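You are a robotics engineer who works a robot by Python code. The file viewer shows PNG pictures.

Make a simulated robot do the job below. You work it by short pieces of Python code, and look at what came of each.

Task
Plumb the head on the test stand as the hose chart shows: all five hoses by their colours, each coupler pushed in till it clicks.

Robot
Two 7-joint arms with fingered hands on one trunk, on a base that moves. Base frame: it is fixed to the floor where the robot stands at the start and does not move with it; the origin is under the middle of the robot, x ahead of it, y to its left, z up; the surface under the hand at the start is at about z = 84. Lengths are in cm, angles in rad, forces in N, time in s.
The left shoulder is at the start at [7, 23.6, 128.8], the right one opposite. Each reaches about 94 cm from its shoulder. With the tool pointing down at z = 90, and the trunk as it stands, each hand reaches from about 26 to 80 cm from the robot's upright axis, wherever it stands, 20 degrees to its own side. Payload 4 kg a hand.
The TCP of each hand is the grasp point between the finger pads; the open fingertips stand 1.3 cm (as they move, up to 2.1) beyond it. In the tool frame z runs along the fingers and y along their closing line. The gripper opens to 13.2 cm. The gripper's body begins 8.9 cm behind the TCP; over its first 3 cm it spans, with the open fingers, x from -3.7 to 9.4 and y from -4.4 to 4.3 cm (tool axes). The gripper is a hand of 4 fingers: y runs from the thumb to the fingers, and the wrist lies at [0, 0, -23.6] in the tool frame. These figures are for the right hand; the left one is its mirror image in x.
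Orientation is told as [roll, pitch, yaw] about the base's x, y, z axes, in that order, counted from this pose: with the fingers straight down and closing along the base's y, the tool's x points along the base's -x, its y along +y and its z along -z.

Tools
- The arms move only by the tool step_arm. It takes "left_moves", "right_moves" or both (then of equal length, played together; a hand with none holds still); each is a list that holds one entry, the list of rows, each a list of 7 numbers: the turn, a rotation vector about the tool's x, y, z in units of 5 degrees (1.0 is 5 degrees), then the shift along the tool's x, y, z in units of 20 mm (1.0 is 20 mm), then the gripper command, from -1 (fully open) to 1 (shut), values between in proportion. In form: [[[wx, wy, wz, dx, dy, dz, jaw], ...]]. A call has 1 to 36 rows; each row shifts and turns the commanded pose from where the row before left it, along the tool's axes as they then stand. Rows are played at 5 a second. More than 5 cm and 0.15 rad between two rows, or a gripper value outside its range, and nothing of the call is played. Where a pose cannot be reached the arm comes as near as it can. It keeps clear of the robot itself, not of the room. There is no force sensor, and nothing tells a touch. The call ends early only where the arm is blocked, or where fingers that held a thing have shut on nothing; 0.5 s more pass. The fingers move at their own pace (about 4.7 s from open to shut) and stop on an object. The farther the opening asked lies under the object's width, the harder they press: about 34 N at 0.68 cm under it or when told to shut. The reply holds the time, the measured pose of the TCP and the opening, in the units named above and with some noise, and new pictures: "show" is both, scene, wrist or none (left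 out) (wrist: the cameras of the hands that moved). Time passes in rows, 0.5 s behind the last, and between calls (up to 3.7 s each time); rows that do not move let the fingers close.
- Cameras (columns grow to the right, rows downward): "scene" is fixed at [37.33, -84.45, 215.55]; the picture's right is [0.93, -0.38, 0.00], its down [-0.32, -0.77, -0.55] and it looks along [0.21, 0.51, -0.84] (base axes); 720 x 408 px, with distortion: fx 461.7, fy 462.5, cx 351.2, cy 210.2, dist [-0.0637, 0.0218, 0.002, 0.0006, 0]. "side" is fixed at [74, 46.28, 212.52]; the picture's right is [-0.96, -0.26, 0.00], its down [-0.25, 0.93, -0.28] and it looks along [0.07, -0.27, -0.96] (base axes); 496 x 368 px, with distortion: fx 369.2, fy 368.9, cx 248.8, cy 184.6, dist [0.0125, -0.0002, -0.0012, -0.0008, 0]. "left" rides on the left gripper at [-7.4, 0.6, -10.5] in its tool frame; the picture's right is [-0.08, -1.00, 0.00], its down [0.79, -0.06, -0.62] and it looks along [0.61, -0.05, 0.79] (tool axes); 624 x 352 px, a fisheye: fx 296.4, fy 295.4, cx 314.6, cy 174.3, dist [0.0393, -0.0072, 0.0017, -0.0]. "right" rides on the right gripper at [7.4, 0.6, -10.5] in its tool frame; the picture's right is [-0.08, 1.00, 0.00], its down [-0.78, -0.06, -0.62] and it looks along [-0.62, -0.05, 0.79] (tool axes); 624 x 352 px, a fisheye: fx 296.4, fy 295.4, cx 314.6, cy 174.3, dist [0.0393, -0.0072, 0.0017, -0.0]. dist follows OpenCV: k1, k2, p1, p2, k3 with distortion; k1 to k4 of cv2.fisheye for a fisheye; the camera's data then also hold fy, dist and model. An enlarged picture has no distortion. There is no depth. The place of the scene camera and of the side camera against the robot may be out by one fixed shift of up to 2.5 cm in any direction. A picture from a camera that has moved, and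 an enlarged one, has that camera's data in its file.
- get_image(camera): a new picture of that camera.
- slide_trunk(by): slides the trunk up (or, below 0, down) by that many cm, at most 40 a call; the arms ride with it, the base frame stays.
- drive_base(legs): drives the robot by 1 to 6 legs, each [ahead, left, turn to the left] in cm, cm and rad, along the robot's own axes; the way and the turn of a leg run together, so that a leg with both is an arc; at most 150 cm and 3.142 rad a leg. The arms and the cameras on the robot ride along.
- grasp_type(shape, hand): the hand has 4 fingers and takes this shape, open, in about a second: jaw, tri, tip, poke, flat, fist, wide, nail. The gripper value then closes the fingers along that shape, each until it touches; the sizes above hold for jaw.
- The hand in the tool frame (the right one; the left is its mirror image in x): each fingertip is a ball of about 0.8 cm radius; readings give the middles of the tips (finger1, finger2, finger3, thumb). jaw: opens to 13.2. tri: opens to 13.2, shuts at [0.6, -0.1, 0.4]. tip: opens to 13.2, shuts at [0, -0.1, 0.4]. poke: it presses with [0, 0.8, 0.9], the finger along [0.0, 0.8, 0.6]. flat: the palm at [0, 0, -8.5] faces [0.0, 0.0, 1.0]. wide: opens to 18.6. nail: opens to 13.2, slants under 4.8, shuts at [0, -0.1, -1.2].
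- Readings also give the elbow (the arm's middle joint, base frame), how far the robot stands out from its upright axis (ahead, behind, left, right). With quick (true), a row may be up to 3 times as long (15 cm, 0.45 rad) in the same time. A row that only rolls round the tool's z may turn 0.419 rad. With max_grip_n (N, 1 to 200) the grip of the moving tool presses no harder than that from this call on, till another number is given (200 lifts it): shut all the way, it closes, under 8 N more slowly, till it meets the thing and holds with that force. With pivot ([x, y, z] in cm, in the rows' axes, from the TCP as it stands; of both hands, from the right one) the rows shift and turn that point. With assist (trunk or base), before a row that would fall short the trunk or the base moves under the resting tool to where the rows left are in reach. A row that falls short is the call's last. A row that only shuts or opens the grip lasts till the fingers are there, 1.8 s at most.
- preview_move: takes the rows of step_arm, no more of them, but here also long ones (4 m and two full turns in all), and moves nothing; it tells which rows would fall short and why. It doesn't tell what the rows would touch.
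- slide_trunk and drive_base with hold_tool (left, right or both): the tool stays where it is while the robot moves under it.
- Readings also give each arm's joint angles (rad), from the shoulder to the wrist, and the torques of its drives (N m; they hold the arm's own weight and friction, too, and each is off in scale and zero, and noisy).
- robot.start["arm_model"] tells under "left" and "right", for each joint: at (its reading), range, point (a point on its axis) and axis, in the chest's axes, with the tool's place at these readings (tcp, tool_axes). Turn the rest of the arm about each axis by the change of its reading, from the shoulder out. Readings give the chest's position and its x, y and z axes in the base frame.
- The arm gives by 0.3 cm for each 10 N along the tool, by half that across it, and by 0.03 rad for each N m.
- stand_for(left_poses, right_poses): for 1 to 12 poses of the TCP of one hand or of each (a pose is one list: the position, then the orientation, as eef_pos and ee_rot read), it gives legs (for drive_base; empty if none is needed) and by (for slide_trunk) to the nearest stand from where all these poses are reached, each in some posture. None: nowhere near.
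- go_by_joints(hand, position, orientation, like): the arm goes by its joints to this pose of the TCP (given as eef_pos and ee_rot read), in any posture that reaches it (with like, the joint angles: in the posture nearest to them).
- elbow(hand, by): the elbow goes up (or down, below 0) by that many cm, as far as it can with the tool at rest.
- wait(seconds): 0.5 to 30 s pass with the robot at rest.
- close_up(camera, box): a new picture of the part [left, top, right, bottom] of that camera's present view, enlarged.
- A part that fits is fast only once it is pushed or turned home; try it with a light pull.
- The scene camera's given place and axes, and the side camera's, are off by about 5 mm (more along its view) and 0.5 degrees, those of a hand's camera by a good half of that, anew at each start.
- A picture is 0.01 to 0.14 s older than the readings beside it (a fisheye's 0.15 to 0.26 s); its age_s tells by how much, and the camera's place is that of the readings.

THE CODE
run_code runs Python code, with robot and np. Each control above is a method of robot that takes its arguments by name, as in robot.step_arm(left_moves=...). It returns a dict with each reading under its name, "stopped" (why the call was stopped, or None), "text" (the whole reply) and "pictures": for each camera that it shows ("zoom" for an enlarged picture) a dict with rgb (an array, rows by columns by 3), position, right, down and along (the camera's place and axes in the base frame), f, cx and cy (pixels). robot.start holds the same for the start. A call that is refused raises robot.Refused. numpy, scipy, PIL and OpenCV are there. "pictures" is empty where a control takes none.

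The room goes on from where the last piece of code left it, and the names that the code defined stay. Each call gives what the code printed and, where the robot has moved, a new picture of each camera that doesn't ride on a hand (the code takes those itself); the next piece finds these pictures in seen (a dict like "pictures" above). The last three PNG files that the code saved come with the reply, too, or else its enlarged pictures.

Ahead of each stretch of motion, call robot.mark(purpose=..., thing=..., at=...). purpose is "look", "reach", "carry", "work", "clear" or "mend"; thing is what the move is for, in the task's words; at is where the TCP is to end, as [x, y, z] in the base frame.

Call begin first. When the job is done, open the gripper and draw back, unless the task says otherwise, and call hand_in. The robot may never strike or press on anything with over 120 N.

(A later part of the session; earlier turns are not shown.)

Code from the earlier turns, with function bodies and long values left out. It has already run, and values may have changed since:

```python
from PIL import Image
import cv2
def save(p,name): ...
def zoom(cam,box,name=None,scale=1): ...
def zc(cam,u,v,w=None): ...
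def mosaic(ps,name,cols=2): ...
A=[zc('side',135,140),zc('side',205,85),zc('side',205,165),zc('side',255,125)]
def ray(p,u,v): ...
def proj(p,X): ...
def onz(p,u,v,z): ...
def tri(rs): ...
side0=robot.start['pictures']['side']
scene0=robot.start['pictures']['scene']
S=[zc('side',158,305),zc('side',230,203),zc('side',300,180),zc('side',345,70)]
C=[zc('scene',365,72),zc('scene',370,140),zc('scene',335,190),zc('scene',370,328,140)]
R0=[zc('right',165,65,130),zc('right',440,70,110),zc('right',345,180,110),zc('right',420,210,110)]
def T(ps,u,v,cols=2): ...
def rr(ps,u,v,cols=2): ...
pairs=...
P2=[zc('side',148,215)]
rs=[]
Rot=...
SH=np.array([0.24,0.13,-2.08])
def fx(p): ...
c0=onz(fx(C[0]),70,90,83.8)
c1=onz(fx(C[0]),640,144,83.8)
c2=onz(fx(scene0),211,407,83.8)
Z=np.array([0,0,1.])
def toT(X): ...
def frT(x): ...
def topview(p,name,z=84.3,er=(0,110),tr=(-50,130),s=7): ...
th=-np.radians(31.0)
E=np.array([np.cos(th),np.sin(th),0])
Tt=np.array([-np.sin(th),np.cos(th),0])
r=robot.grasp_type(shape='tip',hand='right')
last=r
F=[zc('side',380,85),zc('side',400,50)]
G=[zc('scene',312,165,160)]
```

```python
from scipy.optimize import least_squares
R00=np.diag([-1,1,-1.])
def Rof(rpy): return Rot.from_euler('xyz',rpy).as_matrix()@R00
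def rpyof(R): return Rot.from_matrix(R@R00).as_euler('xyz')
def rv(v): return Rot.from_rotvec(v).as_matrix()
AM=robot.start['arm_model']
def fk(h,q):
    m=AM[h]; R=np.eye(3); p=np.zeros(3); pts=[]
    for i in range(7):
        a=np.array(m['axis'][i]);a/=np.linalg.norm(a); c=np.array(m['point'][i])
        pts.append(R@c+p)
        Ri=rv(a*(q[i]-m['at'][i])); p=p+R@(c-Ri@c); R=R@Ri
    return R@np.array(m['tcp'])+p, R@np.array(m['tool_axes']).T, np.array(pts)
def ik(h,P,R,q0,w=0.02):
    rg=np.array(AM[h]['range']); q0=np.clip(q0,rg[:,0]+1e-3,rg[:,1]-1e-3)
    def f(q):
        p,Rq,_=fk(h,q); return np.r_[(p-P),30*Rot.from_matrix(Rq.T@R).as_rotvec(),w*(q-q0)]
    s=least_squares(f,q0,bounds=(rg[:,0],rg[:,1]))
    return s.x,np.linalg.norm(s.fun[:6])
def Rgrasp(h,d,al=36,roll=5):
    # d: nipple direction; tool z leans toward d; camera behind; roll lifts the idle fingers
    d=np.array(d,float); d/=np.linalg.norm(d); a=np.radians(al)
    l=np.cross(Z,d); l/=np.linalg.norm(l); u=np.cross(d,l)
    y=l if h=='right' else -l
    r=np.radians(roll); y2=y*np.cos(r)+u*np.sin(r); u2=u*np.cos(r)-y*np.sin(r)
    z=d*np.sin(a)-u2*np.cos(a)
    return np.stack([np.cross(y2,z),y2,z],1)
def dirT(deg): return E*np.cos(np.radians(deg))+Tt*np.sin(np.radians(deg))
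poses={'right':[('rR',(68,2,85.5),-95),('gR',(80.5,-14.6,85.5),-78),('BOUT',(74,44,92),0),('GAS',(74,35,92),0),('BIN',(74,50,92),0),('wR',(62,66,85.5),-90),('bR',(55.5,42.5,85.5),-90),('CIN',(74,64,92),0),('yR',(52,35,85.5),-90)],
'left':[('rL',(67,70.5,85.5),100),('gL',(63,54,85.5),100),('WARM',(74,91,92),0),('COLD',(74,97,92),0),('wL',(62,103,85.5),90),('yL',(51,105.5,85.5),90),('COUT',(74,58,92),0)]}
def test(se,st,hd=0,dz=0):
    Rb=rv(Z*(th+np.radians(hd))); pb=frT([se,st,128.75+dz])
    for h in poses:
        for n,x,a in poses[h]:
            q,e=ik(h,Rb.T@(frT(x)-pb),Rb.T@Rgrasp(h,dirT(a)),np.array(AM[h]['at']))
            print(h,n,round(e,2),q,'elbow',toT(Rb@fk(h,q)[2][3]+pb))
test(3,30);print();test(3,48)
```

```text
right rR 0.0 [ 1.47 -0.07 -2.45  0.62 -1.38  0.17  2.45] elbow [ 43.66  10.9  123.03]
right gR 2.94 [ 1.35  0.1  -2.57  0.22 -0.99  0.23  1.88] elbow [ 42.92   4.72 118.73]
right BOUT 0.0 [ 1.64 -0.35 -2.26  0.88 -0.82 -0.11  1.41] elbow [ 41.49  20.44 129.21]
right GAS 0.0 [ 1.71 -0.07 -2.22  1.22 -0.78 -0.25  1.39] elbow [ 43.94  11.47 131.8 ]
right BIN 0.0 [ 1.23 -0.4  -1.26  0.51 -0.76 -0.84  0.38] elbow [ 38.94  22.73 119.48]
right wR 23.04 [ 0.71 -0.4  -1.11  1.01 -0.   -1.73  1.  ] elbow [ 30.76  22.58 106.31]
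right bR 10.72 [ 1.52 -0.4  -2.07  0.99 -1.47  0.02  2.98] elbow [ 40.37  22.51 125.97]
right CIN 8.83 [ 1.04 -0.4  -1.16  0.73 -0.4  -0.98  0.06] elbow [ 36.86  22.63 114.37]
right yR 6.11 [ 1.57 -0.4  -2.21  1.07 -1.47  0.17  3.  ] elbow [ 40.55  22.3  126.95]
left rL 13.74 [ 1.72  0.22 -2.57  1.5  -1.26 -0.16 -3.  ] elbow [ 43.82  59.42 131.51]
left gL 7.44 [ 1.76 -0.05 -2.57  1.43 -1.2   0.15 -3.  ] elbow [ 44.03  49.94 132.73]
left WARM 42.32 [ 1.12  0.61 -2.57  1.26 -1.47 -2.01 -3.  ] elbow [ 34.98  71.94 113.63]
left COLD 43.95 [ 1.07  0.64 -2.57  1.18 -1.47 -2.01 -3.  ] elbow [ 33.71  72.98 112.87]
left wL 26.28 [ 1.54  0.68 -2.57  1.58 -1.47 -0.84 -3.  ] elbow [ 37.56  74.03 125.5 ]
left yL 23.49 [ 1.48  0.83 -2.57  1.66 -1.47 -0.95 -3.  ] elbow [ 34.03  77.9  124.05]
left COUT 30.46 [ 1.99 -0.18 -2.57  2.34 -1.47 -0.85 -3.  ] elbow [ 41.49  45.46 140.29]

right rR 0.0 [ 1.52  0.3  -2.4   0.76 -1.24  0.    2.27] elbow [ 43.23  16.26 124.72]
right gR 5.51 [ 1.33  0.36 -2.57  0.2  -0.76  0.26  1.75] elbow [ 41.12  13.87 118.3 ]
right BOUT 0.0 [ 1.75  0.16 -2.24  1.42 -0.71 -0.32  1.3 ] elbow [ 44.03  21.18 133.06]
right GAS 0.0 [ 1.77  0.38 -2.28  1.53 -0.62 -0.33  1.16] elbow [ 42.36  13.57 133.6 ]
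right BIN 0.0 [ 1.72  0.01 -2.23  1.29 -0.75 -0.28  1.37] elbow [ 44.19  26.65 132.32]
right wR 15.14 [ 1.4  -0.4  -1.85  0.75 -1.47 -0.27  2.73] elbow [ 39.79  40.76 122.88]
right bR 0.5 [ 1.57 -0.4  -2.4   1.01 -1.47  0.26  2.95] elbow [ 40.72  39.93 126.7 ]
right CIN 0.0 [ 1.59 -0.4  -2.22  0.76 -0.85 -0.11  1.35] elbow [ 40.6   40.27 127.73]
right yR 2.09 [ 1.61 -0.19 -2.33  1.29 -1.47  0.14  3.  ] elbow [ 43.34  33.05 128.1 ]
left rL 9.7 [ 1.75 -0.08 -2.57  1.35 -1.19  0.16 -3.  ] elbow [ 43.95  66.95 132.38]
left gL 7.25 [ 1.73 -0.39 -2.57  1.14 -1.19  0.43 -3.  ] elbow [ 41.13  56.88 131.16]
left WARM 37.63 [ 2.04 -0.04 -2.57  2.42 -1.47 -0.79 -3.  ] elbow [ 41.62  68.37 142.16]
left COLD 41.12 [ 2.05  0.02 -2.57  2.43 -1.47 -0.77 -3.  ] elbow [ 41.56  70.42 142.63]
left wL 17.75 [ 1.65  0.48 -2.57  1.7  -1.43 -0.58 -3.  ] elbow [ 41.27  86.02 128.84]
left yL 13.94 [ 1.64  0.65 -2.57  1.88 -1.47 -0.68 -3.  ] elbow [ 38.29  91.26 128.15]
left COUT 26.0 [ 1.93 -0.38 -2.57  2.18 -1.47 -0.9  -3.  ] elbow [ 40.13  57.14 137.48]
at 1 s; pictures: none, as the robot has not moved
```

```python
seeds=[np.array([1.7,0.2,-2.2,1.3,-0.8,-0.2,1.3]),np.array([1.0,0.2,-1.0,1.3,-0.8,-0.8,0.5])]
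def test(se,st,hd=0,dz=0,names=None):
    Rb=rv(Z*(th+np.radians(hd))); pb=frT([se,st,128.75+dz])
    print('stand',se,st,hd,dz)
    for h in poses:
        for n,x,a in poses[h]:
            if names and n not in names: continue
            q,e=min([ik(h,Rb.T@(frT(x)-pb),Rb.T@Rgrasp(h,dirT(a)),s) for s in seeds],key=lambda s:round(s[1],1))
            print(' ',h,n,round(e,2),q,'elbow',toT(Rb@fk(h,q)[2][3]+pb))
poses['left']+=[('wR',(62,66,85.5),-90),('CIN',(74,64,92),0),('ARGON',(74,85,92),0)]
test(3,30,0,0,['rR','gR','BOUT','GAS','rL','gL','WARM','ARGON'])
test(4,28,0,-8,['rR','gR','BOUT','GAS','rL','gL','WARM','ARGON'])
test(3,55,0,0)
test(3,55,25,0)
```

```text
stand 3 30 0 0
  right rR 0.0 [ 1.41 -0.04 -2.22  0.51 -1.47 -0.05  2.33] elbow [ 43.45  10.43 121.6 ]
  right gR 0.21 [ 1.14  0.16 -0.62  0.18  0.   -1.11  0.  ] elbow [ 42.12   2.58 116.88]
  right BOUT 0.0 [ 1.6  -0.32 -2.16  0.87 -0.86 -0.18  1.33] elbow [ 41.79  19.72 128.23]
  right GAS 0.0 [ 1.68 -0.05 -2.16  1.21 -0.81 -0.29  1.34] elbow [ 44.11  10.71 130.83]
  left rL 0.0 [ 1.44  0.23 -2.17  0.65 -1.41 -0.13  2.29] elbow [ 43.49  58.81 122.72]
  left gL 0.0 [ 1.52 -0.05 -2.36  0.87 -1.47  0.13  2.7 ] elbow [ 44.    49.52 125.09]
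  left WARM 0.0 [ 1.69  0.95 -2.5   0.89 -0.2   0.45  0.48] elbow [ 31.52  80.6  129.06]
  left ARGON 0.0 [ 1.78  0.97 -2.49  1.12 -0.27  0.27  0.49] elbow [ 30.89  81.02 130.92]
stand 4 28 0 -8
  right rR 0.0 [ 1.69 -0.02 -2.41  0.91 -1.47  0.2   2.55] elbow [ 45.26   7.31 122.73]
  right gR 0.0 [ 1.13  0.33 -0.65  0.61 -0.69 -1.41  0.61] elbow [ 41.9   -5.17 108.85]
  right BOUT 0.0 [ 1.76 -0.33 -2.08  0.93 -0.98 -0.11  1.38] elbow [ 42.21  18.31 125.38]
  right GAS 0.0 [ 1.82 -0.06 -2.08  1.28 -0.94 -0.22  1.4 ] elbow [ 44.38   9.14 127.88]
  left rL 0.0 [ 1.68  0.35 -2.28  0.97 -1.47 -0.04  2.4 ] elbow [ 44.04  61.13 122.39]
  left gL 0.0 [ 1.77  0.04 -2.4   1.19 -1.47  0.22  2.79] elbow [ 45.12  50.89 125.45]
  left WARM 0.0 [ 1.93  1.01 -2.54  0.96 -0.38  0.5   0.37] elbow [ 30.11  80.03 125.38]
  left ARGON 0.0 [ 1.99  1.05 -2.48  1.18 -0.47  0.31  0.39] elbow [ 28.83  80.69 126.36]
stand 3 55 0 0
  right rR 0.0 [ 1.43  0.42 -2.17  0.59 -1.24 -0.17  2.  ] elbow [ 41.84  19.75 122.54]
  right gR 6.13 [ 1.1   0.48 -0.38  0.18  0.   -0.83 -0.34] elbow [ 38.95  16.48 117.37]
  right BOUT 0.0 [ 1.76  0.34 -2.26  1.51 -0.65 -0.34  1.18] elbow [ 42.85  22.02 133.33]
  right GAS 0.0 [ 1.8   0.54 -2.33  1.58 -0.54 -0.3   1.03] elbow [ 40.21  15.56 133.88]
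  right BIN 0.0 [ 1.73  0.2  -2.21  1.43 -0.72 -0.33  1.26] elbow [ 43.93  26.87 132.62]
  right wR 5.04 [ 0.84 -0.4  -0.96  0.74  0.03 -1.89  0.83] elbow [ 33.79  47.36 109.43]
  right bR 0.0 [ 1.6  -0.21 -2.34  1.22 -1.47  0.12  2.99] elbow [ 43.16  40.71 127.84]
  right CIN 0.0 [ 1.65 -0.16 -2.15  1.08 -0.84 -0.25  1.34] elbow [ 43.46  39.53 129.85]
  right yR 1.88 [ 1.62  0.04 -2.29  1.48 -1.47 -0.01  3.  ] elbow [ 44.42  32.53 128.71]
  left rL 0.0 [ 0.85 -0.05 -0.67  0.84 -0.27 -1.92  0.91] elbow [ 37.13  74.73 107.8 ]
  left gL 0.58 [ 0.95 -0.4  -0.79  0.48 -0.06 -1.87  0.94] elbow [ 36.18  62.88 112.58]
  left WARM 0.0 [ 1.84  0.82 -2.43  1.51 -0.39 -0.12  0.73] elbow [ 34.33 102.63 133.38]
  left COLD 0.0 [ 1.84  0.9  -2.46  1.42 -0.36 -0.02  0.63] elbow [ 32.52 104.45 132.82]
  left wL 0.0 [ 1.59  0.58 -2.26  1.23 -1.28 -0.3   2.33] elbow [ 39.94  95.58 127.47]
  left yL 0.0 [ 1.73  0.8  -2.43  1.7  -1.28 -0.43  2.55] elbow [ 35.23 102.06 130.55]
  left COUT 0.0 [ 1.72  0.16 -2.2   1.4  -0.74 -0.33  1.28] elbow [ 44.13  81.42 132.36]
  left wR 0.0 [ 1.71  0.43 -2.57  1.34 -0.06  0.66 -0.26] elbow [ 41.84  91.58 130.66]
  left CIN 0.0 [ 1.75  0.3  -2.24  1.49 -0.67 -0.34  1.21] elbow [ 43.26  86.38 133.15]
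  left ARGON 0.0 [ 1.83  0.73 -2.4   1.56 -0.44 -0.21  0.84] elbow [ 36.49 100.1  133.77]
stand 3 55 25 0
  right rR 0.0 [ 1.65  1.19 -2.35  1.21 -1.2  -0.3   2.22] elbow [ 45.79  14.17 127.73]
  right gR 1.5 [ 0.81  0.93  0.09  0.18  0.   -0.84 -0.46] elbow [ 46.24  18.2  116.98]
  right BOUT 0.0 [ 1.94  1.01 -2.44  1.91 -0.69 -0.55  1.19] elbow [ 48.7   18.94 133.8 ]
  right GAS 0.0 [ 1.89  1.35 -2.32  1.92 -0.67 -0.53  0.85] elbow [ 42.2   10.44 129.92]
  right BIN 0.0 [ 1.89  0.82 -2.39  1.85 -0.76 -0.55  1.37] elbow [ 51.37  24.98 134.59]
  right wR 0.0 [ 1.19 -0.23 -0.4   0.03 -1.38 -1.79  2.19] elbow [ 44.33  58.25 119.16]
  right bR 5.74 [ 1.62  0.43 -2.31  1.52 -1.47  0.07  3.  ] elbow [ 53.71  38.89 128.53]
  right CIN 0.0 [ 1.78  0.44 -2.25  1.61 -0.91 -0.46  1.6 ] elbow [ 53.4   38.42 133.61]
  right yR 5.19 [-0.18  0.59 -0.22  2.1  -0.   -2.01  0.73] elbow [24.82 18.46 99.45]
  left rL 6.2 [ 0.9  -0.4  -0.99  0.68 -0.09 -1.7   0.7 ] elbow [ 28.7   75.3  110.92]
  left gL 12.14 [ 0.71 -0.4  -1.2   1.01  0.07 -1.84  0.74] elbow [ 25.04  73.29 106.34]
  left WARM 0.0 [ 1.65  0.11 -2.33  0.96 -0.38  0.16  0.75] elbow [ 29.92  95.2  129.68]
  left COLD 0.0 [ 1.63  0.15 -2.37  0.85 -0.33  0.27  0.7 ] elbow [ 29.18  96.57 128.7 ]
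  left wL 0.0 [ 1.29 -0.17 -1.56  0.18 -1.14 -0.72  1.43] elbow [ 32.2   84.65 119.68]
  left yL 0.0 [ 1.56  0.21 -2.2   1.23 -1.29 -0.35  2.27] elbow [ 28.31  97.88 126.86]
  left COUT 0.0 [ 1.39 -0.4  -1.73  0.68 -0.82 -0.34  0.58] elbow [ 33.31  76.95 122.86]
  left wR 0.0 [ 1.47 -0.23 -2.57  0.63  0.    1.05 -0.17] elbow [ 32.97  84.27 122.84]
  left CIN 0.0 [ 1.63 -0.34 -2.22  0.91 -0.62 -0.04  1.03] elbow [ 33.87  80.11 128.88]
  left ARGON 0.0 [ 1.67  0.04 -2.3   1.02 -0.43  0.07  0.82] elbow [ 30.94  93.05 130.13]
at 1 s; pictures: none, as the robot has not moved
```

```python
def pose(h,r=None):
    r=r or last; return np.array(r[h+'_eef_pos'],float),Rof(r[h+'_ee_rot'])
def brief(r,hs=('left','right')):
    print('t',r['time'],'stopped',r['stopped'],'base',toT([*r['robot x, y, heading'][:2],r['chest position'][2]]),round(np.degrees(r['robot x, y, heading'][2]-th),2))
    for h in hs: print(' ',h,'T',toT(r[h+'_eef_pos']),'w',r[h+'_width'],'q',np.array(r[h+'_joint angles']),'elb',toT(r[h+'_elbow']),'\n    tau',np.array(r[h+'_joint torques']),'tips',r[h+'_fingertips'][1],r[h+'_fingertips'][3])
def driveT(e,t,hd=0,**k):
    global last
    x,y,a=last['robot x, y, heading']; d=frT([e,t,0])-[x,y,0]; da=th+np.radians(hd)-a
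    l=rv(-Z*(a+da/2))@d/np.sinc(da/2/np.pi)
    last=robot.drive_base(legs=[[float(l[0]),float(l[1]),float(da)]],**k); brief(last); return last
robot.mark(purpose='reach',thing='red hose coupler',at=[59.5,-33.2,85.5])
last=robot.grasp_type(shape='tip',hand='left')
driveT(5,27)
print(last['text'])
```

```text
t 4.2 stopped None base [  5.07  27.03 128.8 ] -0.34
  left T [ 49.63  45.88 120.87] w 13.17 q [ 2.48  0.65 -1.98  2.   -1.46  0.7  -1.9 ] elb [ 31.05  69.1  151.14] 
    tau [14.99 -3.58  6.89 -4.69  0.12 -0.01  0.42] tips [0.02, 7.42, 0.48] [0.01, -7.64, 0.42]
  right T [ 60.26  10.67 123.99] w 13.2 q [ 2.43  0.34 -2.15  1.47 -1.46  0.81  0.94] elb [ 35.23  -5.75 152.94] 
    tau [19.44  0.77  5.84 -5.98  0.02  0.02  0.26] tips [0.01, 7.36, 0.51] [0.0, -7.59, 0.45]
time: 4.2
left_eef_pos: [66.17, 13.77, 120.87]
left_ee_rot: [-0.003, 0.003, -0.545]
left_width: 13.17
left_shape: tip
left_fingertips: [[-2.24, 10.15, -1.08], [0.02, 7.42, 0.48], [2.24, 10.19, -1.14], [0.01, -7.64, 0.42]]
left_joint angles: [2.475, 0.654, -1.977, 2.0, -1.461, 0.703, -1.904]
left_joint torques: [14.99, -3.58, 6.89, -4.69, 0.12, -0.01, 0.42]
left_elbow: [62.21, 43.24, 151.14]
right_eef_pos: [57.15, -21.89, 123.99]
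right_ee_rot: [-0.003, 0.004, -0.545]
right_width: 13.2
right_shape: tip
right_fingertips: [[2.36, 10.29, -1.22], [0.01, 7.36, 0.51], [-2.31, 10.28, -1.29], [0.0, -7.59, 0.45]]
right_joint angles: [2.426, 0.335, -2.147, 1.47, -1.463, 0.808, 0.935]
right_joint torques: [19.44, 0.77, 5.84, -5.98, 0.02, 0.02, 0.26]
right_elbow: [27.24, -23.07, 152.94]
trunk travel left (down, up): [-76.7, 17.3]
robot x, y, heading: [18.27, 20.56, -0.547]
stands out: [61.0, 28.8, 50.2, 40.6]
chest position: [18.47, 20.3, 128.8]
chest axes: [[0.8554, -0.518, -0.0042], [0.518, 0.8554, -0.0012], [0.0042, -0.0011, 1.0]]
at 4 s; pictures: scene, side
```

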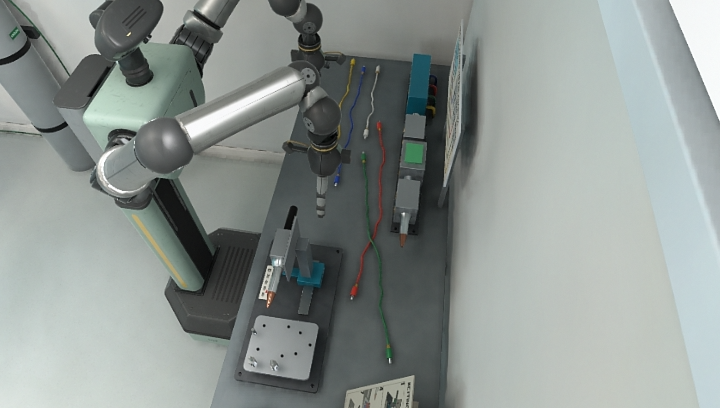

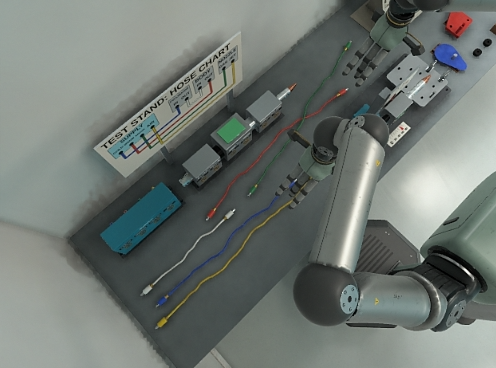

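```python
CAL={'side':np.r_[SH,0,0,0],'scene':np.r_[SH,0,0,0],'right':np.zeros(6),'left':np.zeros(6)}
def cal(p,C=None):
    C=C or CAL; c=C[p['cam']]; q=dict(p); A_=np.stack([p['right'],p['down'],p['along']],1)
    if p['cam'] in('side','scene'): q['position']=p['position']+c[:3]; A_=rv(c[3:])@A_
    else: R=p['toolR']; q['position']=p['position']+R@c[:3]; A_=rv(R@c[3:])@A_
    q['right'],q['down'],q['along']=A_.T; return q
def tag(p,cam):
    p=dict(p); p['cam']=cam; p['time']=last['time']
    A_=np.stack([p['right'],p['down'],p['along']],1); U,_,V=np.linalg.svd(A_); p['right'],p['down'],p['along']=(U@V).T
    if cam in('left','right'): p['toolP'],p['toolR']=pose(cam)
    return p
def img(cam): return tag(robot.get_image(camera=cam)['pictures'][cam],cam)
_full={}
def zat(cam,X,size=8):
    if _full.get(cam,{}).get('time')!=last['time']: _full[cam]=img(cam)
    f=cal(_full[cam]); u,v=proj(f,X)[0]; H,W=f['rgb'].shape[:2]
    w=max(size/np.linalg.norm(np.array(X)-f['position'])*f['f'],W/6)
    h=w if cam in('left','right') else w*H/W
    h=min(h,H); w=min(w,W)
    l=min(max(u-w/2,0),W-w); t=min(max(v-h/2,0),H-h)
    return tag(zoom(cam,[l,t,l+w,t+h]),cam)
PORT={k:frT([76.6,t,90.9]) for k,t in dict(JET=28.6,GAS=34.4,BOUT=43.4,BIN=49.4,COUT=57.5,CIN=63.3,AIR=79,ARGON=85,WARM=91,COLD=97).items()}
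def rect(p,X,half=2.0,s=60):
    g=np.arange(-half,half,1/s); tt,zz=np.meshgrid(-g,-g)
    Q=X+tt[...,None]*Tt+zz[...,None]*Z
    q=proj(p,Q.reshape(-1,3)).reshape(*tt.shape,2).astype(np.float32)
    return cv2.remap(p['rgb'],q[...,0],q[...,1],cv2.INTER_CUBIC),Q
PS={k:zat('side',X) for k,X in PORT.items()}
PR={k:zat('right',X) for k,X in PORT.items()}
mosaic([rect(cal(PS[k]),PORT[k])[0] for k in PORT]+[rect(cal(PR[k]),PORT[k])[0] for k in PORT],'a.png',5)
mosaic([_full['right'],img('left'),PR['JET'],PR['BOUT']],'b.png')
```

```text
a.png tile 240 240
b.png tile 624 624
at 4 s; pictures: a.png, b.png
```

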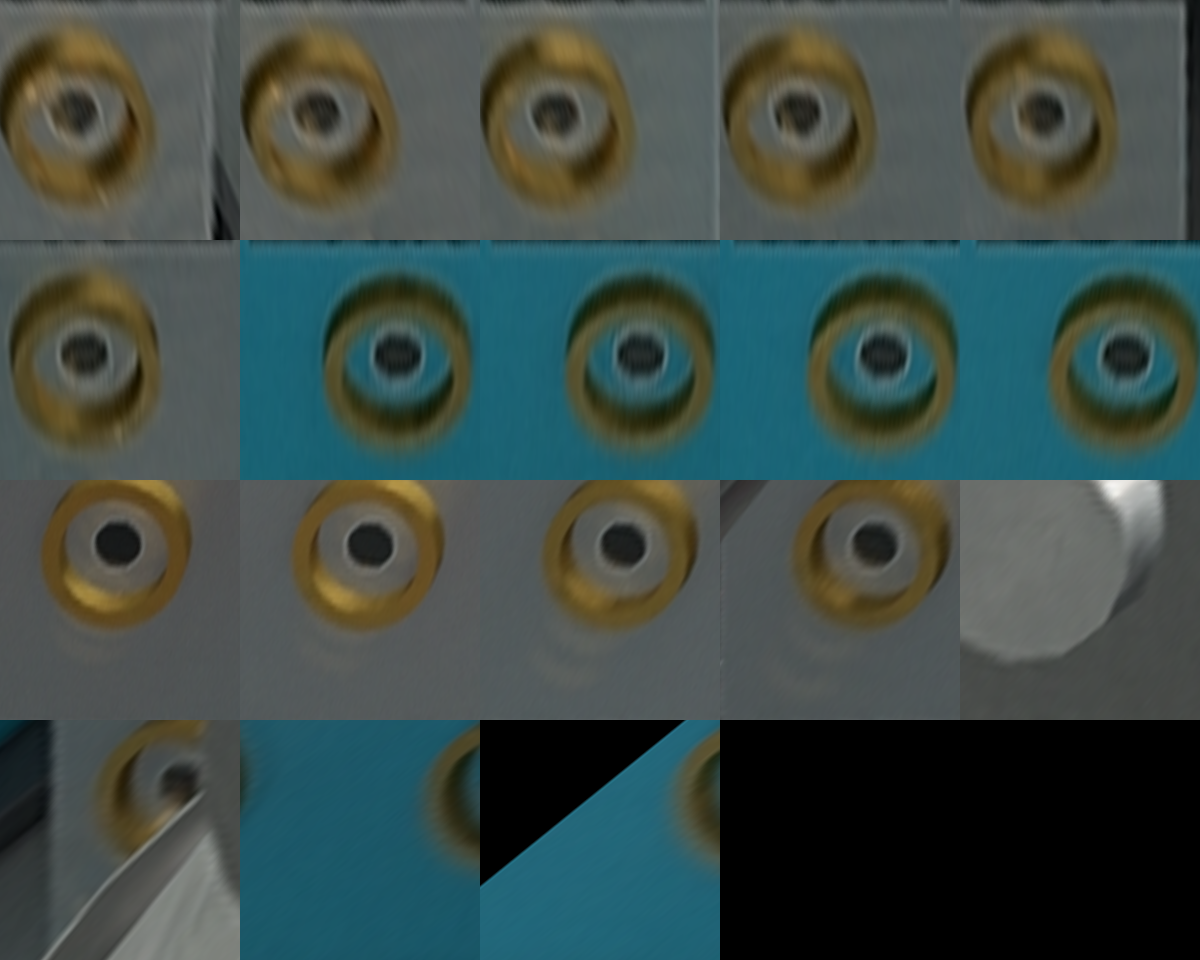

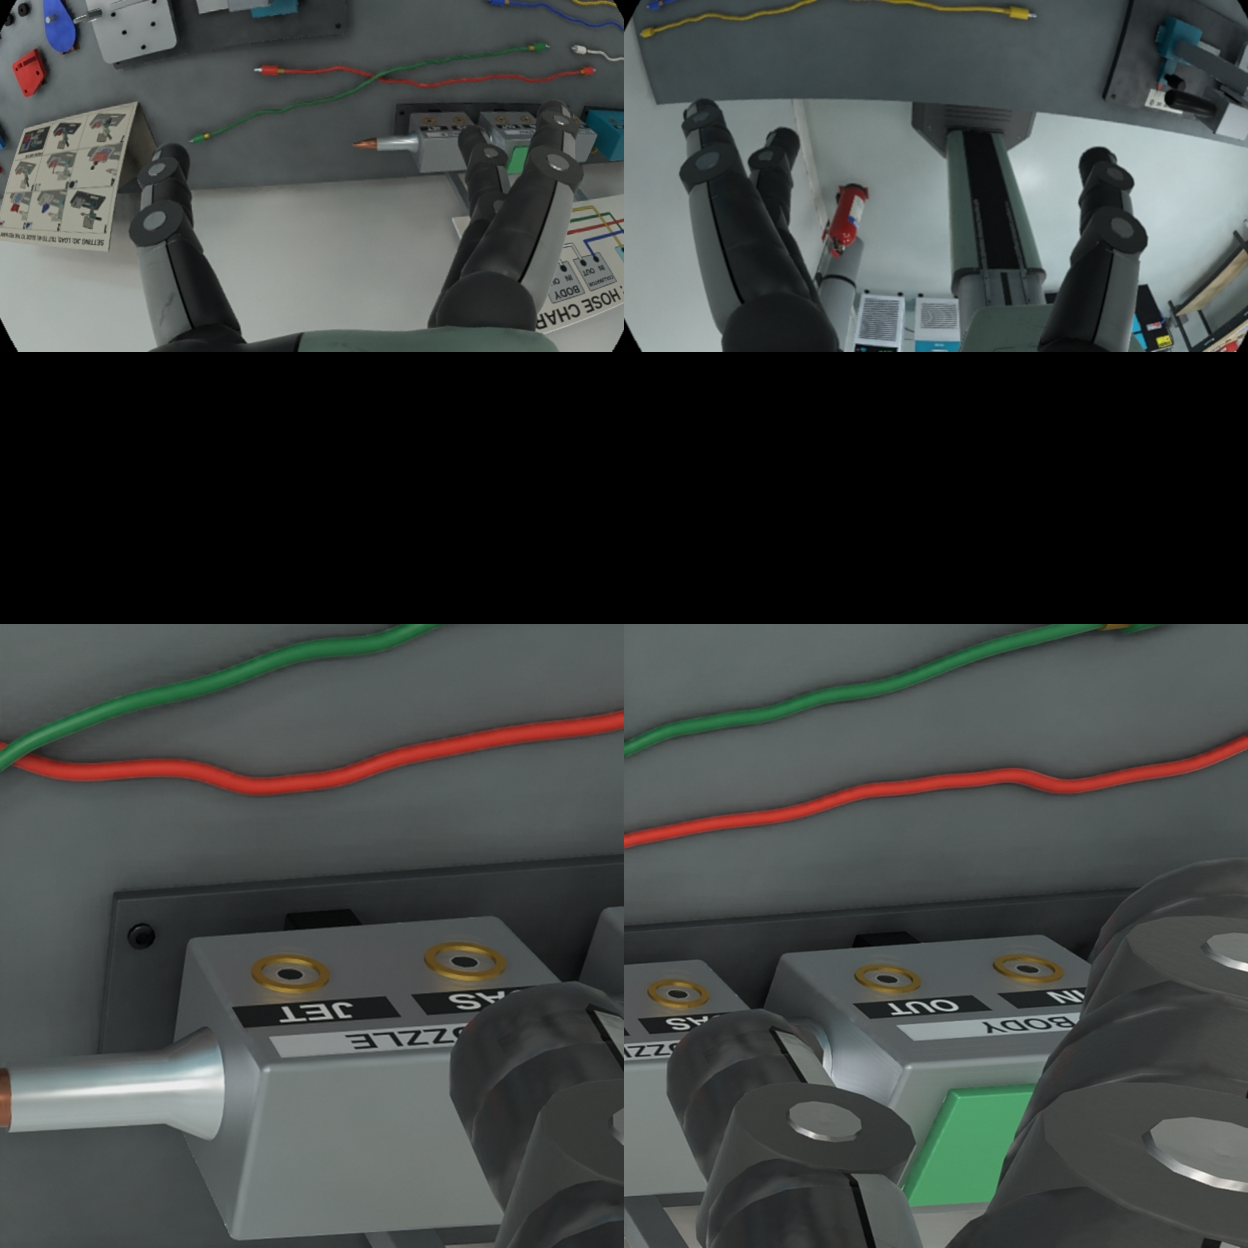

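```python
from scipy import ndimage as ndi
def findport(p,X,half=2.6,s=50):
    pc=cal(p); im,Q=rect(pc,X,half,s); f=im.astype(float)
    brass=np.clip((f[...,0]-f[...,2])/(f.sum(2)+30),0,0.2)
    g=np.arange(-int(1.4*s),int(1.4*s)+1)/s; rr_=np.hypot(*np.meshgrid(g,g))
    k=((rr_>0.88)&(rr_<1.2))*1.0; k/=k.sum(); sc=cv2.filter2D(brass,-1,k,borderType=cv2.BORDER_CONSTANT)
    y,x=np.unravel_index(sc.argmax(),sc.shape)
    yy,xx=np.indices(sc.shape); d=np.hypot(yy-y,xx-x)/s; lum=ndi.gaussian_filter(f.mean(2),1.5)
    lo=np.percentile(lum[d<0.45],15); hi=np.percentile(lum[d<0.7],75)
    m=(lum<(lo+hi)/2)&(d<0.68); lab,n=ndi.label(m)
    if n==0: return None,im,0
    j=np.bincount(lab[(d<0.4)&m],minlength=n+1).argmax(); m=ndi.binary_fill_holes(lab==j)
    Xc=Q[m].mean(0); im=im.copy(); cy,cx=ndi.center_of_mass(m); cv2.circle(im,(int(round(cx)),int(round(cy))),int(0.4*s),(255,0,0))
    return proj(pc,Xc)[0],im,2*np.sqrt(m.sum()/np.pi)/s
def like(rgb,c):
    f=rgb.astype(float); R_,G_,B_=f[...,0],f[...,1],f[...,2]; s=f.sum(2)+30
    if c=='r': return (R_-1.25*G_-0.25*np.maximum(G_-B_,0)*2)/s>0.10
    if c=='g': return (G_-np.maximum(R_,B_))/s>0.075
    if c=='b': return (B_-np.maximum(R_,G_))/s>0.11
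    if c=='y': return ((np.minimum(R_,G_)-B_)/s>0.16)
    if c=='w': return (f.min(2)>125)
DIM=dict(r=1.0,L=3.0)
def axis_of(x): return dirT(np.degrees(x[3]))*np.cos(x[4])+Z*np.sin(x[4])
ang=np.linspace(0,2*np.pi,48,endpoint=False)
def circ(c,d,r):
    l=np.cross(Z,d); l/=np.linalg.norm(l); u=np.cross(d,l); return c+r*(np.outer(np.cos(ang),l)+np.outer(np.sin(ang),u))
from scipy.spatial import ConvexHull
def sil(pc,x,r=None,L=None):
    r=r or DIM['r'];L=L or DIM['L']; d=axis_of(x)
    q=proj(pc,np.vstack([circ(x[:3]+d*L/2,d,r),circ(x[:3]-d*L/2,d,r)])); return ConvexHull(q)
def sdist(H,pts): return (pts@H.equations[:,:2].T+H.equations[:,2]).max(1)
def contour(p,x,c,marg=0.8,n=120,mask=None):
    pc=cal(p); k=pc['f']/np.linalg.norm(x[:3]-pc['position']); H=sil(pc,x)
    m=like(p['rgb'],c) if mask is None else mask
    M=np.zeros(m.shape,np.uint8); cv2.fillConvexPoly(M,np.round(H.points[H.vertices]).astype(np.int32),1)
    D=ndi.distance_transform_edt(1-M); m=m&(D<=marg*k)
    m=ndi.binary_opening(m,iterations=1); lab,nn=ndi.label(m)
    if nn==0: return None
    j=np.bincount(lab[m]).argmax(); m=ndi.binary_fill_holes(lab==j)
    mm=cv2.resize(m.astype(np.uint8),None,fx=3,fy=3,interpolation=cv2.INTER_NEAREST)
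    cs=max(cv2.findContours(mm,cv2.RETR_EXTERNAL,cv2.CHAIN_APPROX_NONE)[0],key=len)[:,0]
    return (cs[np.linspace(0,len(cs)-1,n).astype(int)]-1)/3.
def overlay(p,x,pts=None,crop=3.6,out=300):
    pc=cal(p); d=axis_of(x); k=pc['f']/np.linalg.norm(x[:3]-pc['position']); c=proj(pc,x[:3])[0]; s=out/(2*crop*k)
    M=np.array([[s,0,out/2-s*c[0]],[0,s,out/2-s*c[1]]]); im=cv2.warpAffine(p['rgb'],M,(out,out),flags=cv2.INTER_CUBIC)
    tf=lambda q:np.round((q@M[:,:2].T+M[:,2])*8).astype(np.int32)
    L=DIM['L']
    for a,r in[(L/2,DIM['r']),(-L/2,DIM['r']),(L/2+1.5,0.1),(-L/2-1.2,0.42)]: cv2.polylines(im,[tf(proj(pc,circ(x[:3]+a*d,d,r)))],True,(255,0,255),1,cv2.LINE_AA,3)
    if pts is not None:
        for q in tf(pts)//8: cv2.circle(im,tuple(map(int,q)),0,(0,255,255))
    return im
CP={k:np.r_[frT([e,t,84.75]),np.radians(a),0] for k,(e,t,a) in dict(rR=(68,1.5,-95),gR=(80.5,-15.3,-78),rL=(67.7,69.7,100),gL=(63.8,53.3,100),wR=(63,65.3,-90),wL=(63.1,101.7,90),bR=(56,42,-92),bL=(57.1,100.5,90),yR=(52.2,34.2,-90),yL=(52,104.7,90)).items()}
OBSC=[];OBSP=[];OBSX=[]
def tag0(p,cam):
    q=tag(p,cam); q['time']=0
    if cam in('left','right'): q['toolP'],q['toolR']=pose(cam,robot.start)
    return q
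ims=[]
def addc(k,p):
    pts=contour(p,CP[k],k[0]); 
    if pts is not None: OBSC.append((k,p,pts)); ims.append(overlay(p,CP[k],pts,out=200))
for k,i in dict(wL=0,bL=0,yL=0,rL=1,wR=1,gL=1,bR=2,yR=2,gR=3,rR=3).items(): addc(k,tag0(S[i],'side'))
for k in CP:
    if k=='bR': addc(k,tag0(C[2],'scene'))
    elif k!='yR': addc(k,zat('scene',CP[k][:3]))
for k,i in dict(gR=0,rR=0,yR=1,bR=1).items(): addc(k,tag0(R0[i],'right'))
for k in ['gR','rR','gL','rL','wR']: addc(k,zat('right',CP[k][:3]))
for k in ['yR','yL']: addc(k,zat('left',CP[k][:3]))
mosaic(ims,'a.png',6)
ims=[]
def addp(k,p):
    uv,im,dia=findport(p,PORT[k]); ims.append(im); OBSP.append((k,p,uv)); return round(dia,2)
print([addp(k,PS[k]) for k in PORT]+[addp(k,PR[k]) for k in ['JET','GAS','BOUT','BIN']]+[addp(k,tag0(R0[i],'right')) for k,i in dict(JET=2,GAS=2,BOUT=3,BIN=3,COUT=3).items()])
mosaic(ims,'b.png',5)
```

```text
a.png tile 200 200
[np.float64(0.69), np.float64(0.68), np.float64(0.69), np.float64(0.68), np.float64(0.68), np.float64(0.71), np.float64(0.71), np.float64(0.71), np.float64(0.71), np.float64(0.71), np.float64(0.73), np.float64(0.72), np.float64(0.71), np.float64(0.7), np.float64(0.75), np.float64(0.74), np.float64(0.73), np.float64(0.73), np.float64(0.73)]
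b.png tile 260 260
at 4 s; pictures: a.png, b.png
```

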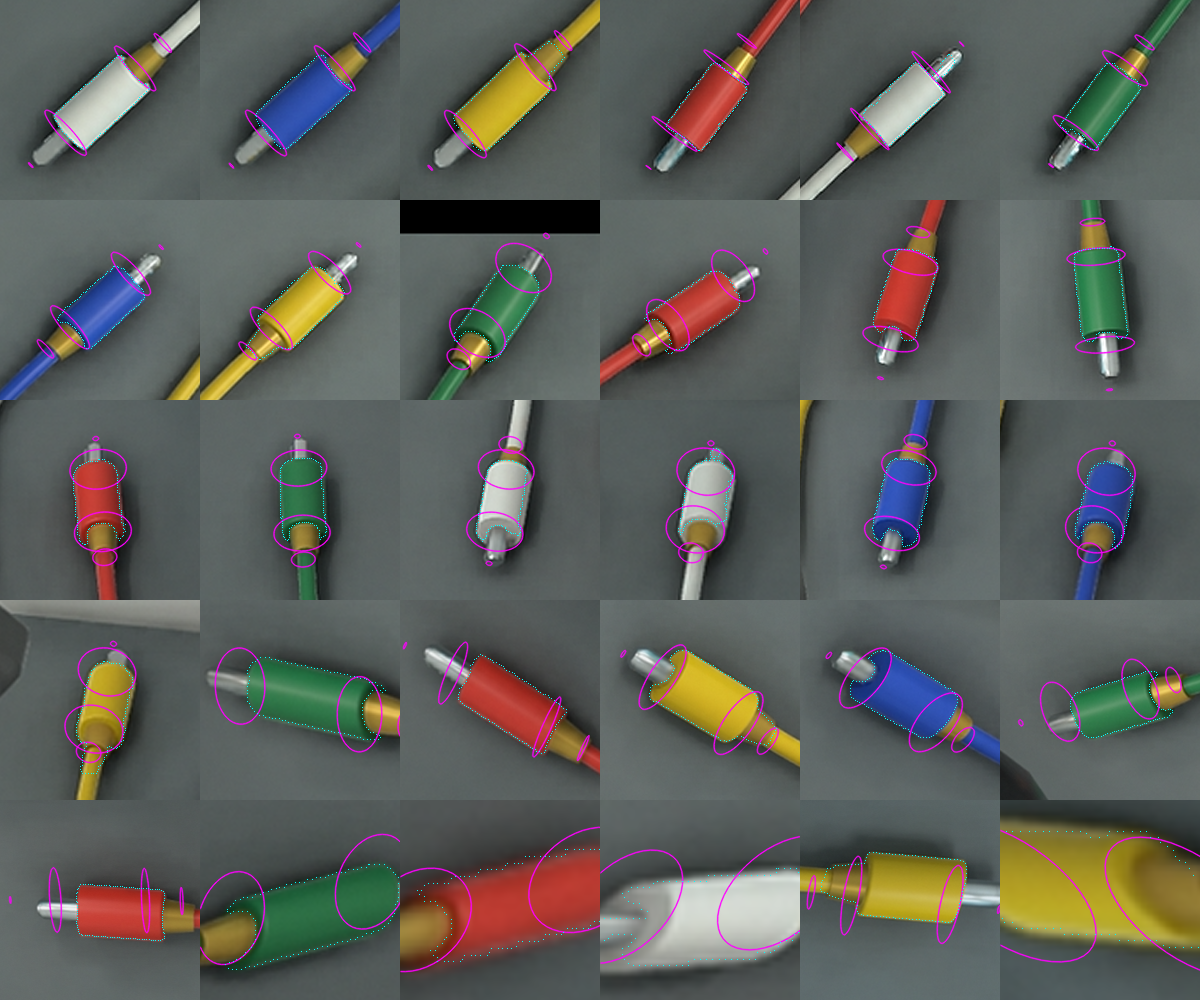

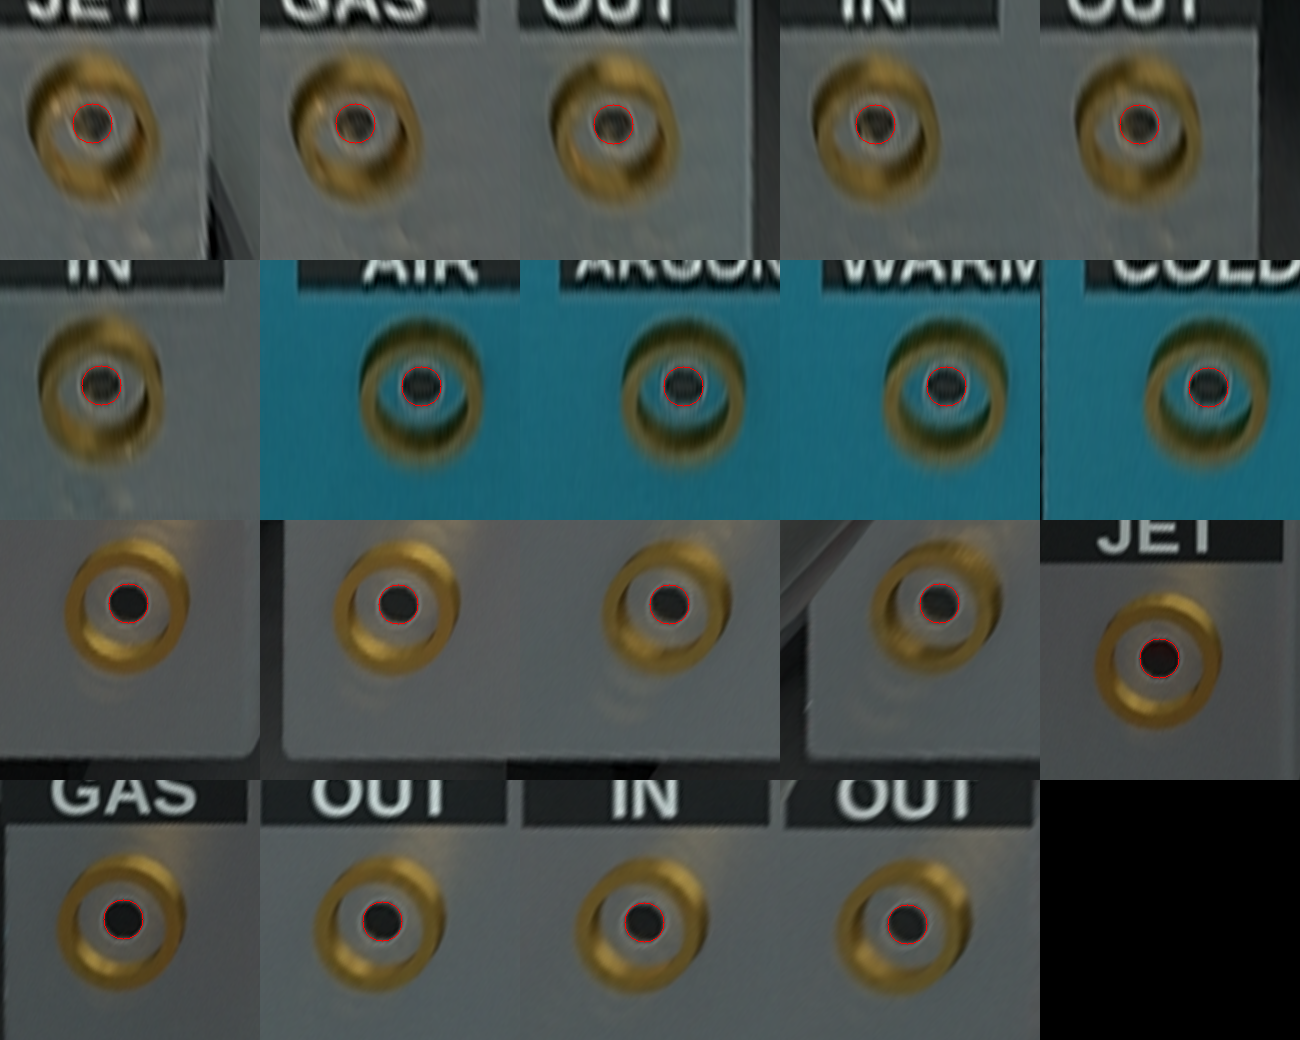

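```python
import time as _t
def offax(p,X): d=X-p['position']; return np.degrees(np.arccos(d@p['along']/np.linalg.norm(d)))
OBSC=[o for o in OBSC if offax(o[1],CP[o[0]][:3])<50]
def fitc(views,x0,prior=None,free=None,fs=0.03):
    # views: list of (picture, contour points); prior: (mean, sigma)
    pcs=[cal(p) for p,_ in views]
    def f(x):
        o=[]
        for pc,(_,pts) in zip(pcs,views):
            k=pc['f']/((x[:3]-pc['position'])@pc['along']); d=sdist(sil(pc,x),pts)/k/fs
            o.append(np.sign(d)*np.sqrt(np.log1p(d*d))*0.5)
        if prior is not None: o.append((x-prior[0])/prior[1])
        return np.concatenate(o)
    s=least_squares(f,x0,x_scale=[1,1,1,.3,.3],diff_step=None); return s.x,s.cost
# size
for r_ in (0.78,0.8,0.82,0.85,0.88):
    row=[]
    for L_ in (2.6,2.7,2.8,2.9):
        DIM.update(r=r_,L=L_); row.append(sum(fitc([(p,pts)],CP[k],(CP[k],np.array([2,2,.02,.3,.005])))[1] for k,p,pts in OBSC if k[0] in 'rgb'))
    print(r_,np.array(row))
```

```text
0.78 [300.02 278.99 301.69 348.61]
0.8 [287.45 275.19 311.43 380.02]
0.82 [323.96 325.81 371.52 446.99]
0.85 [429.02 446.85 512.43 569.53]
0.88 [521.27 548.19 619.48 670.26]
at 4 s; pictures: none, as the robot has not moved
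```

```python
DIM.update(r=0.8,L=2.68)
OB=[]  # (name, picture, uv)
for k,p,pts in OBSC:
    x,_=fitc([(p,pts)],CP[k],(CP[k],np.array([2,2,.02,.3,.005]))); OB.append((k,p,proj(cal(p),x[:3])[0]))
OB+=OBSP
PT={**{k:v[:3].copy() for k,v in CP.items()},**{k:v.copy() for k,v in PORT.items()}}
DRIVES=[1.0]
def stand_of(p): return sum(p['time']>d for d in DRIVES)
def qproj(pc,X):
    d=X-pc['position']; z=d@pc['along']; return np.array([pc['cx']+pc['f']*(d@pc['right'])/z,pc['cy']+pc['f']*(d@pc['down'])/z])
def BA(odo=0.15,verbose=True):
    global ODO
    names=sorted({o[0] for o in OB}); cams=list(CAL); shots=sorted({(o[1]['cam'],o[1]['time']) for o in OB if o[1]['cam'] in('left','right')}); ns=len(DRIVES)
    x0=np.concatenate([CAL[c] for c in cams]+[PT[n] for n in names]+[np.zeros(6*len(shots)+3*ns)])
    rays=[ray(p,*uv) for _,p,uv in OB]; O=np.array([r[0] for r in rays]); D=np.array([r[1] for r in rays])
    ci=np.array([cams.index(o[1]['cam']) for o in OB]); ni=np.array([names.index(o[0]) for o in OB])
    hand=np.array([o[1]['cam'] in('left','right') for o in OB]); si=np.array([shots.index((o[1]['cam'],o[1]['time'])) if h else len(shots) for o,h in zip(OB,hand)])
    oi=np.array([stand_of(o[1]) if h else ns for o,h in zip(OB,hand)]); TR=np.array([o[1]['toolR'] if h else np.eye(3) for o,h in zip(OB,hand)])
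    lying=[i for i,n in enumerate(names) if n not in PORT and n[0] in 'rgbwy']; pi_=[i for i,n in enumerate(names) if n in PORT]; c0=frT([70,55,90])
    def un(x):
        a=24+3*len(names); b=a+6*len(shots)
        return x[:24].reshape(4,6),x[24:a].reshape(-1,3),np.vstack([x[a:b].reshape(-1,6),np.zeros(6)]),np.vstack([x[b:].reshape(-1,3),np.zeros(3)])
    def err(x):
        c,P,s,od=un(x)
        o=O+np.einsum('nij,nj->ni',TR,c[ci,:3])+s[si,:3]; w=np.einsum('nij,nj->ni',TR,c[ci,3:])+s[si,3:]+od[oi,2:3]*Z
        o=o+np.c_[od[oi,:2],0*oi]+np.cross(od[oi,2:3]*Z,o-c0)
        d=Rot.from_rotvec(w).apply(D); v=P[ni]-o; dist=np.linalg.norm(v,axis=1)
        return v-d*np.sum(v*d,1)[:,None],dist
    def f(x):
        c,P,s,od=un(x); e,dist=err(x); sg=np.where(hand,0.015+0.0006*dist,0.04)
        Q=toT(P[pi_]); A_=np.c_[np.ones(len(Q)),Q[:,1]]
        return np.concatenate([(e/sg[:,None]).ravel(),(c[0,:3]-c[1,:3])/0.7,(c[0,:3]+c[1,:3])/4,c[:2,3:].ravel()/0.007,c[2:,:3].ravel()/0.25,c[2:,3:].ravel()/0.005,s[:,:3].ravel()/0.03,s[:,3:].ravel()/0.0015,(od/[odo,odo,odo/50]).ravel(),(P[lying,2]-P[lying,2].mean())/0.03,(Q[:,2]-Q[:,2].mean())/0.05,(Q[:,0]-A_@np.linalg.lstsq(A_,Q[:,0],rcond=None)[0])/0.05])
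    s=least_squares(f,x0,loss='soft_l1',f_scale=2.5); c,P,sh,ODO=un(s.x)
    for i,k in enumerate(cams): CAL[k]=c[i]
    for i,n in enumerate(names):
        PT[n]=P[i]
        if n in PORT: PORT[n]=P[i]
    if verbose:
        for k in cams: print(k,CAL[k][:3],np.degrees(CAL[k][3:]))
        print('odo',ODO[:-1]*[1,1,57.3],'cost',s.cost,len(OB))
        for n in names: print(n,toT(PT[n]),end='; ')
        e=np.linalg.norm(err(s.x)[0],axis=1); print('\nworst',[(OB[i][0],OB[i][1]['cam'],OB[i][1]['time'],round(float(e[i]),2)) for i in np.argsort(-e)[:5]])
BA()
for k in CP:
    CP[k][:3]=PT[k]; CP[k],_=fitc([(p,pts) for kk,p,pts in OBSC if kk==k],CP[k],(CP[k],np.array([.1,.1,.02,.3,.01]))); print(k,toT(CP[k][:3]),np.degrees(CP[k][3:]))
P,R=pose('right'); tips=P+np.array(last['right_fingertips'])@R.T
Pl,Rl=pose('left'); tl=Pl+np.array(last['left_fingertips'])@Rl.T
mosaic([zat('right',tips[3],6),zat('right',tips[1],6),zat('side',tl[1]),zat('scene',tips[3])],'a.png')
```

```text
side [ 0.91 -0.39 -2.19] [-0.07  0.16  0.04]
scene [ 0.91 -0.55 -2.25] [0.13 0.15 0.09]
right [ 0.01 -0.3  -0.04] [ 0.21 -0.12  0.04]
left [-0.05  0.02  0.01] [-0.03 -0.05 -0.01]
odo [[ 0.19 -0.01  0.01]] cost 4.79695084291855 46
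AIR [77.36 78.02 90.35]; ARGON [77.35 83.99 90.35]; BIN [77.42 49.59 90.34]; BOUT [77.43 43.61 90.34]; CIN [77.39 63.46 90.35]; COLD [77.33 95.93 90.35]; COUT [77.4  57.67 90.35]; GAS [77.44 34.52 90.35]; JET [77.46 28.74 90.36]; WARM [77.34 89.96 90.35]; bL [ 57.55 100.06  84.71]; bR [56.4  41.75 84.71]; gL [64.22 53.06 84.72]; gR [ 80.91 -15.27  84.72]; rL [67.93 69.29 84.72]; rR [68.55  1.57 84.71]; wL [ 63.58 101.31  84.72]; wR [63.44 64.94 84.72]; yL [ 52.45 104.22  84.72]; yR [52.62 34.02 84.72]; 
worst [('rR', 'right', 0, 0.03), ('gL', 'scene', 4.2, 0.02), ('bL', 'scene', 4.2, 0.02), ('rR', 'side', 0, 0.02), ('JET', 'right', 4.2, 0.02)]
rR [68.56  1.58 84.71] [-98.39   0.04]
gR [ 80.91 -15.28  84.72] [-77.19  -0.11]
rL [67.93 69.29 84.73] [100.84   0.05]
gL [64.24 53.06 84.74] [100.09  -0.2 ]
wR [63.44 64.95 84.72] [-90.33   0.24]
wL [ 63.58 101.31  84.72] [91.11  0.07]
bR [56.4  41.74 84.7 ] [-90.96  -0.04]
bL [ 57.55 100.05  84.71] [89.11  0.06]
yR [52.61 34.02 84.72] [-89.86  -0.18]
yL [ 52.45 104.23  84.71] [90.47 -0.07]
a.png tile 720 624
at 4 s; pictures: a.png
```

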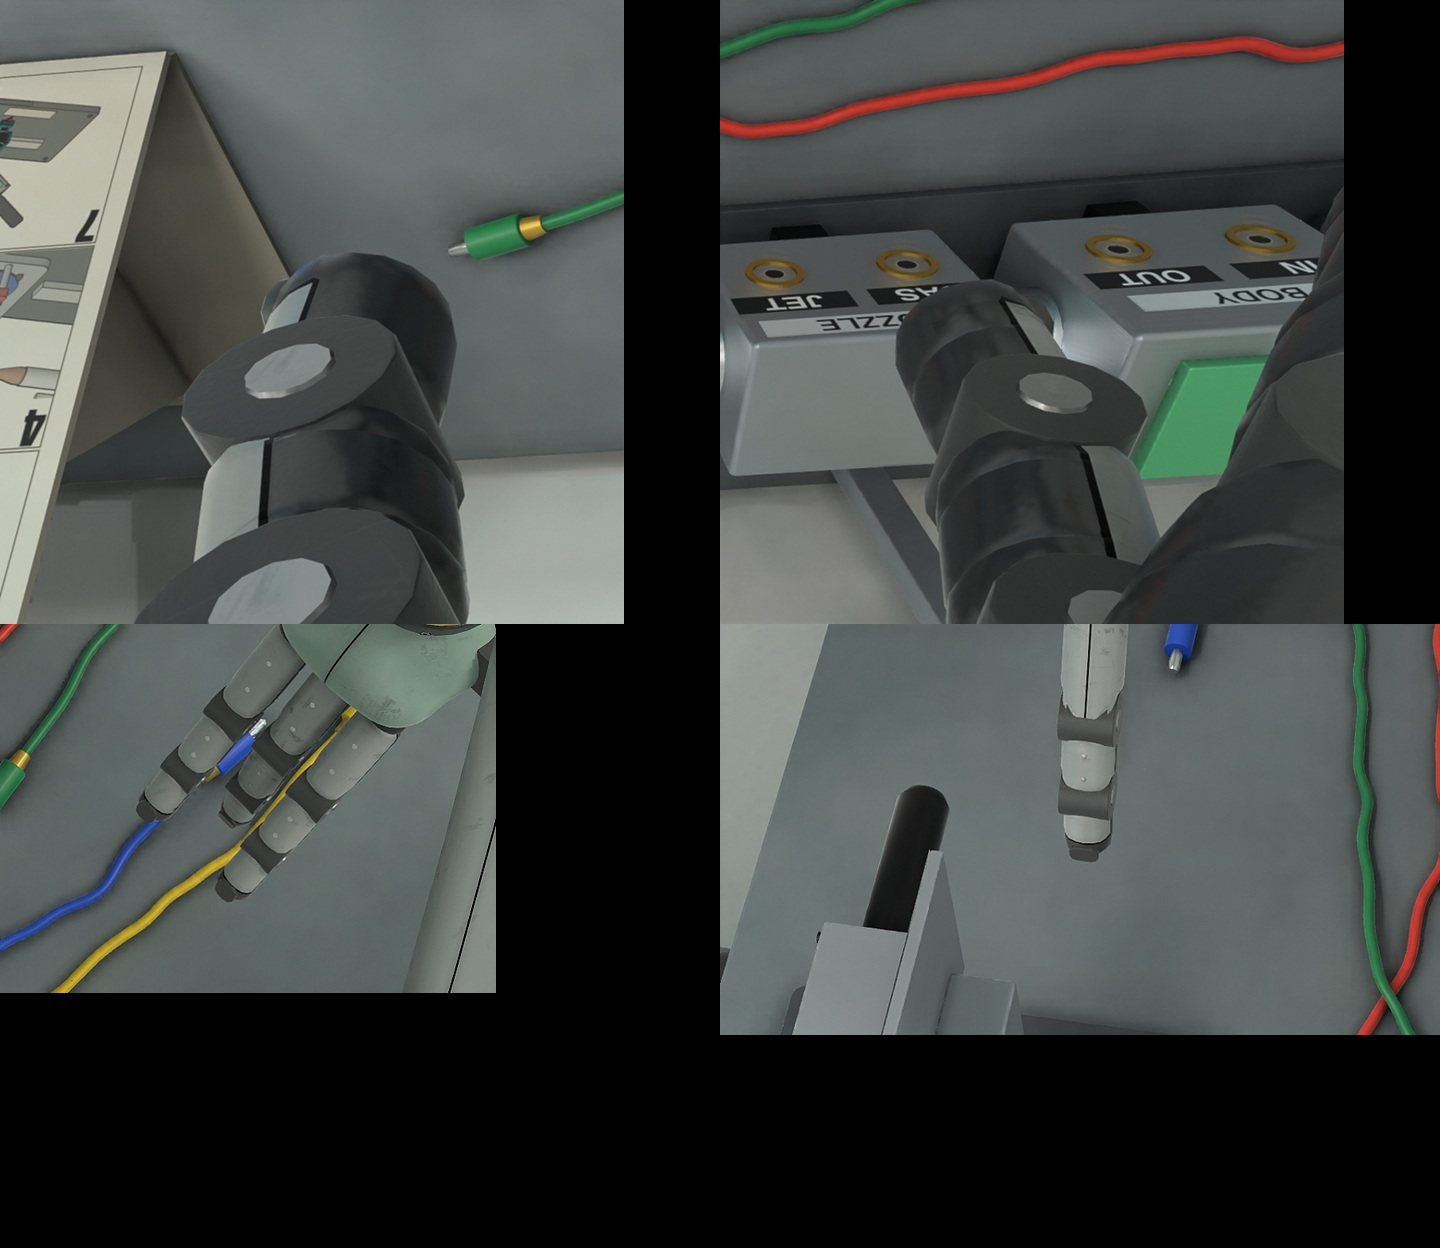

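```python
J=[zat('scene',frT([50,5,98]),45),zat('side',frT([50,5,98]),40),zat('left',frT([50,8,95]),25)]
ims=[]
for p in J:
    im=p['rgb'].copy()
    for X in [(47,18,104),(56,5,104),(49,5,104)]:
        cv2.circle(im,tuple(int(v) for v in proj(cal(p),frT(X))[0]),3,(255,0,0),-1)
    ims.append(im)
mosaic(ims[:2],'a.png')
```

```text
a.png tile 720 411
at 4 s; pictures: a.png
```

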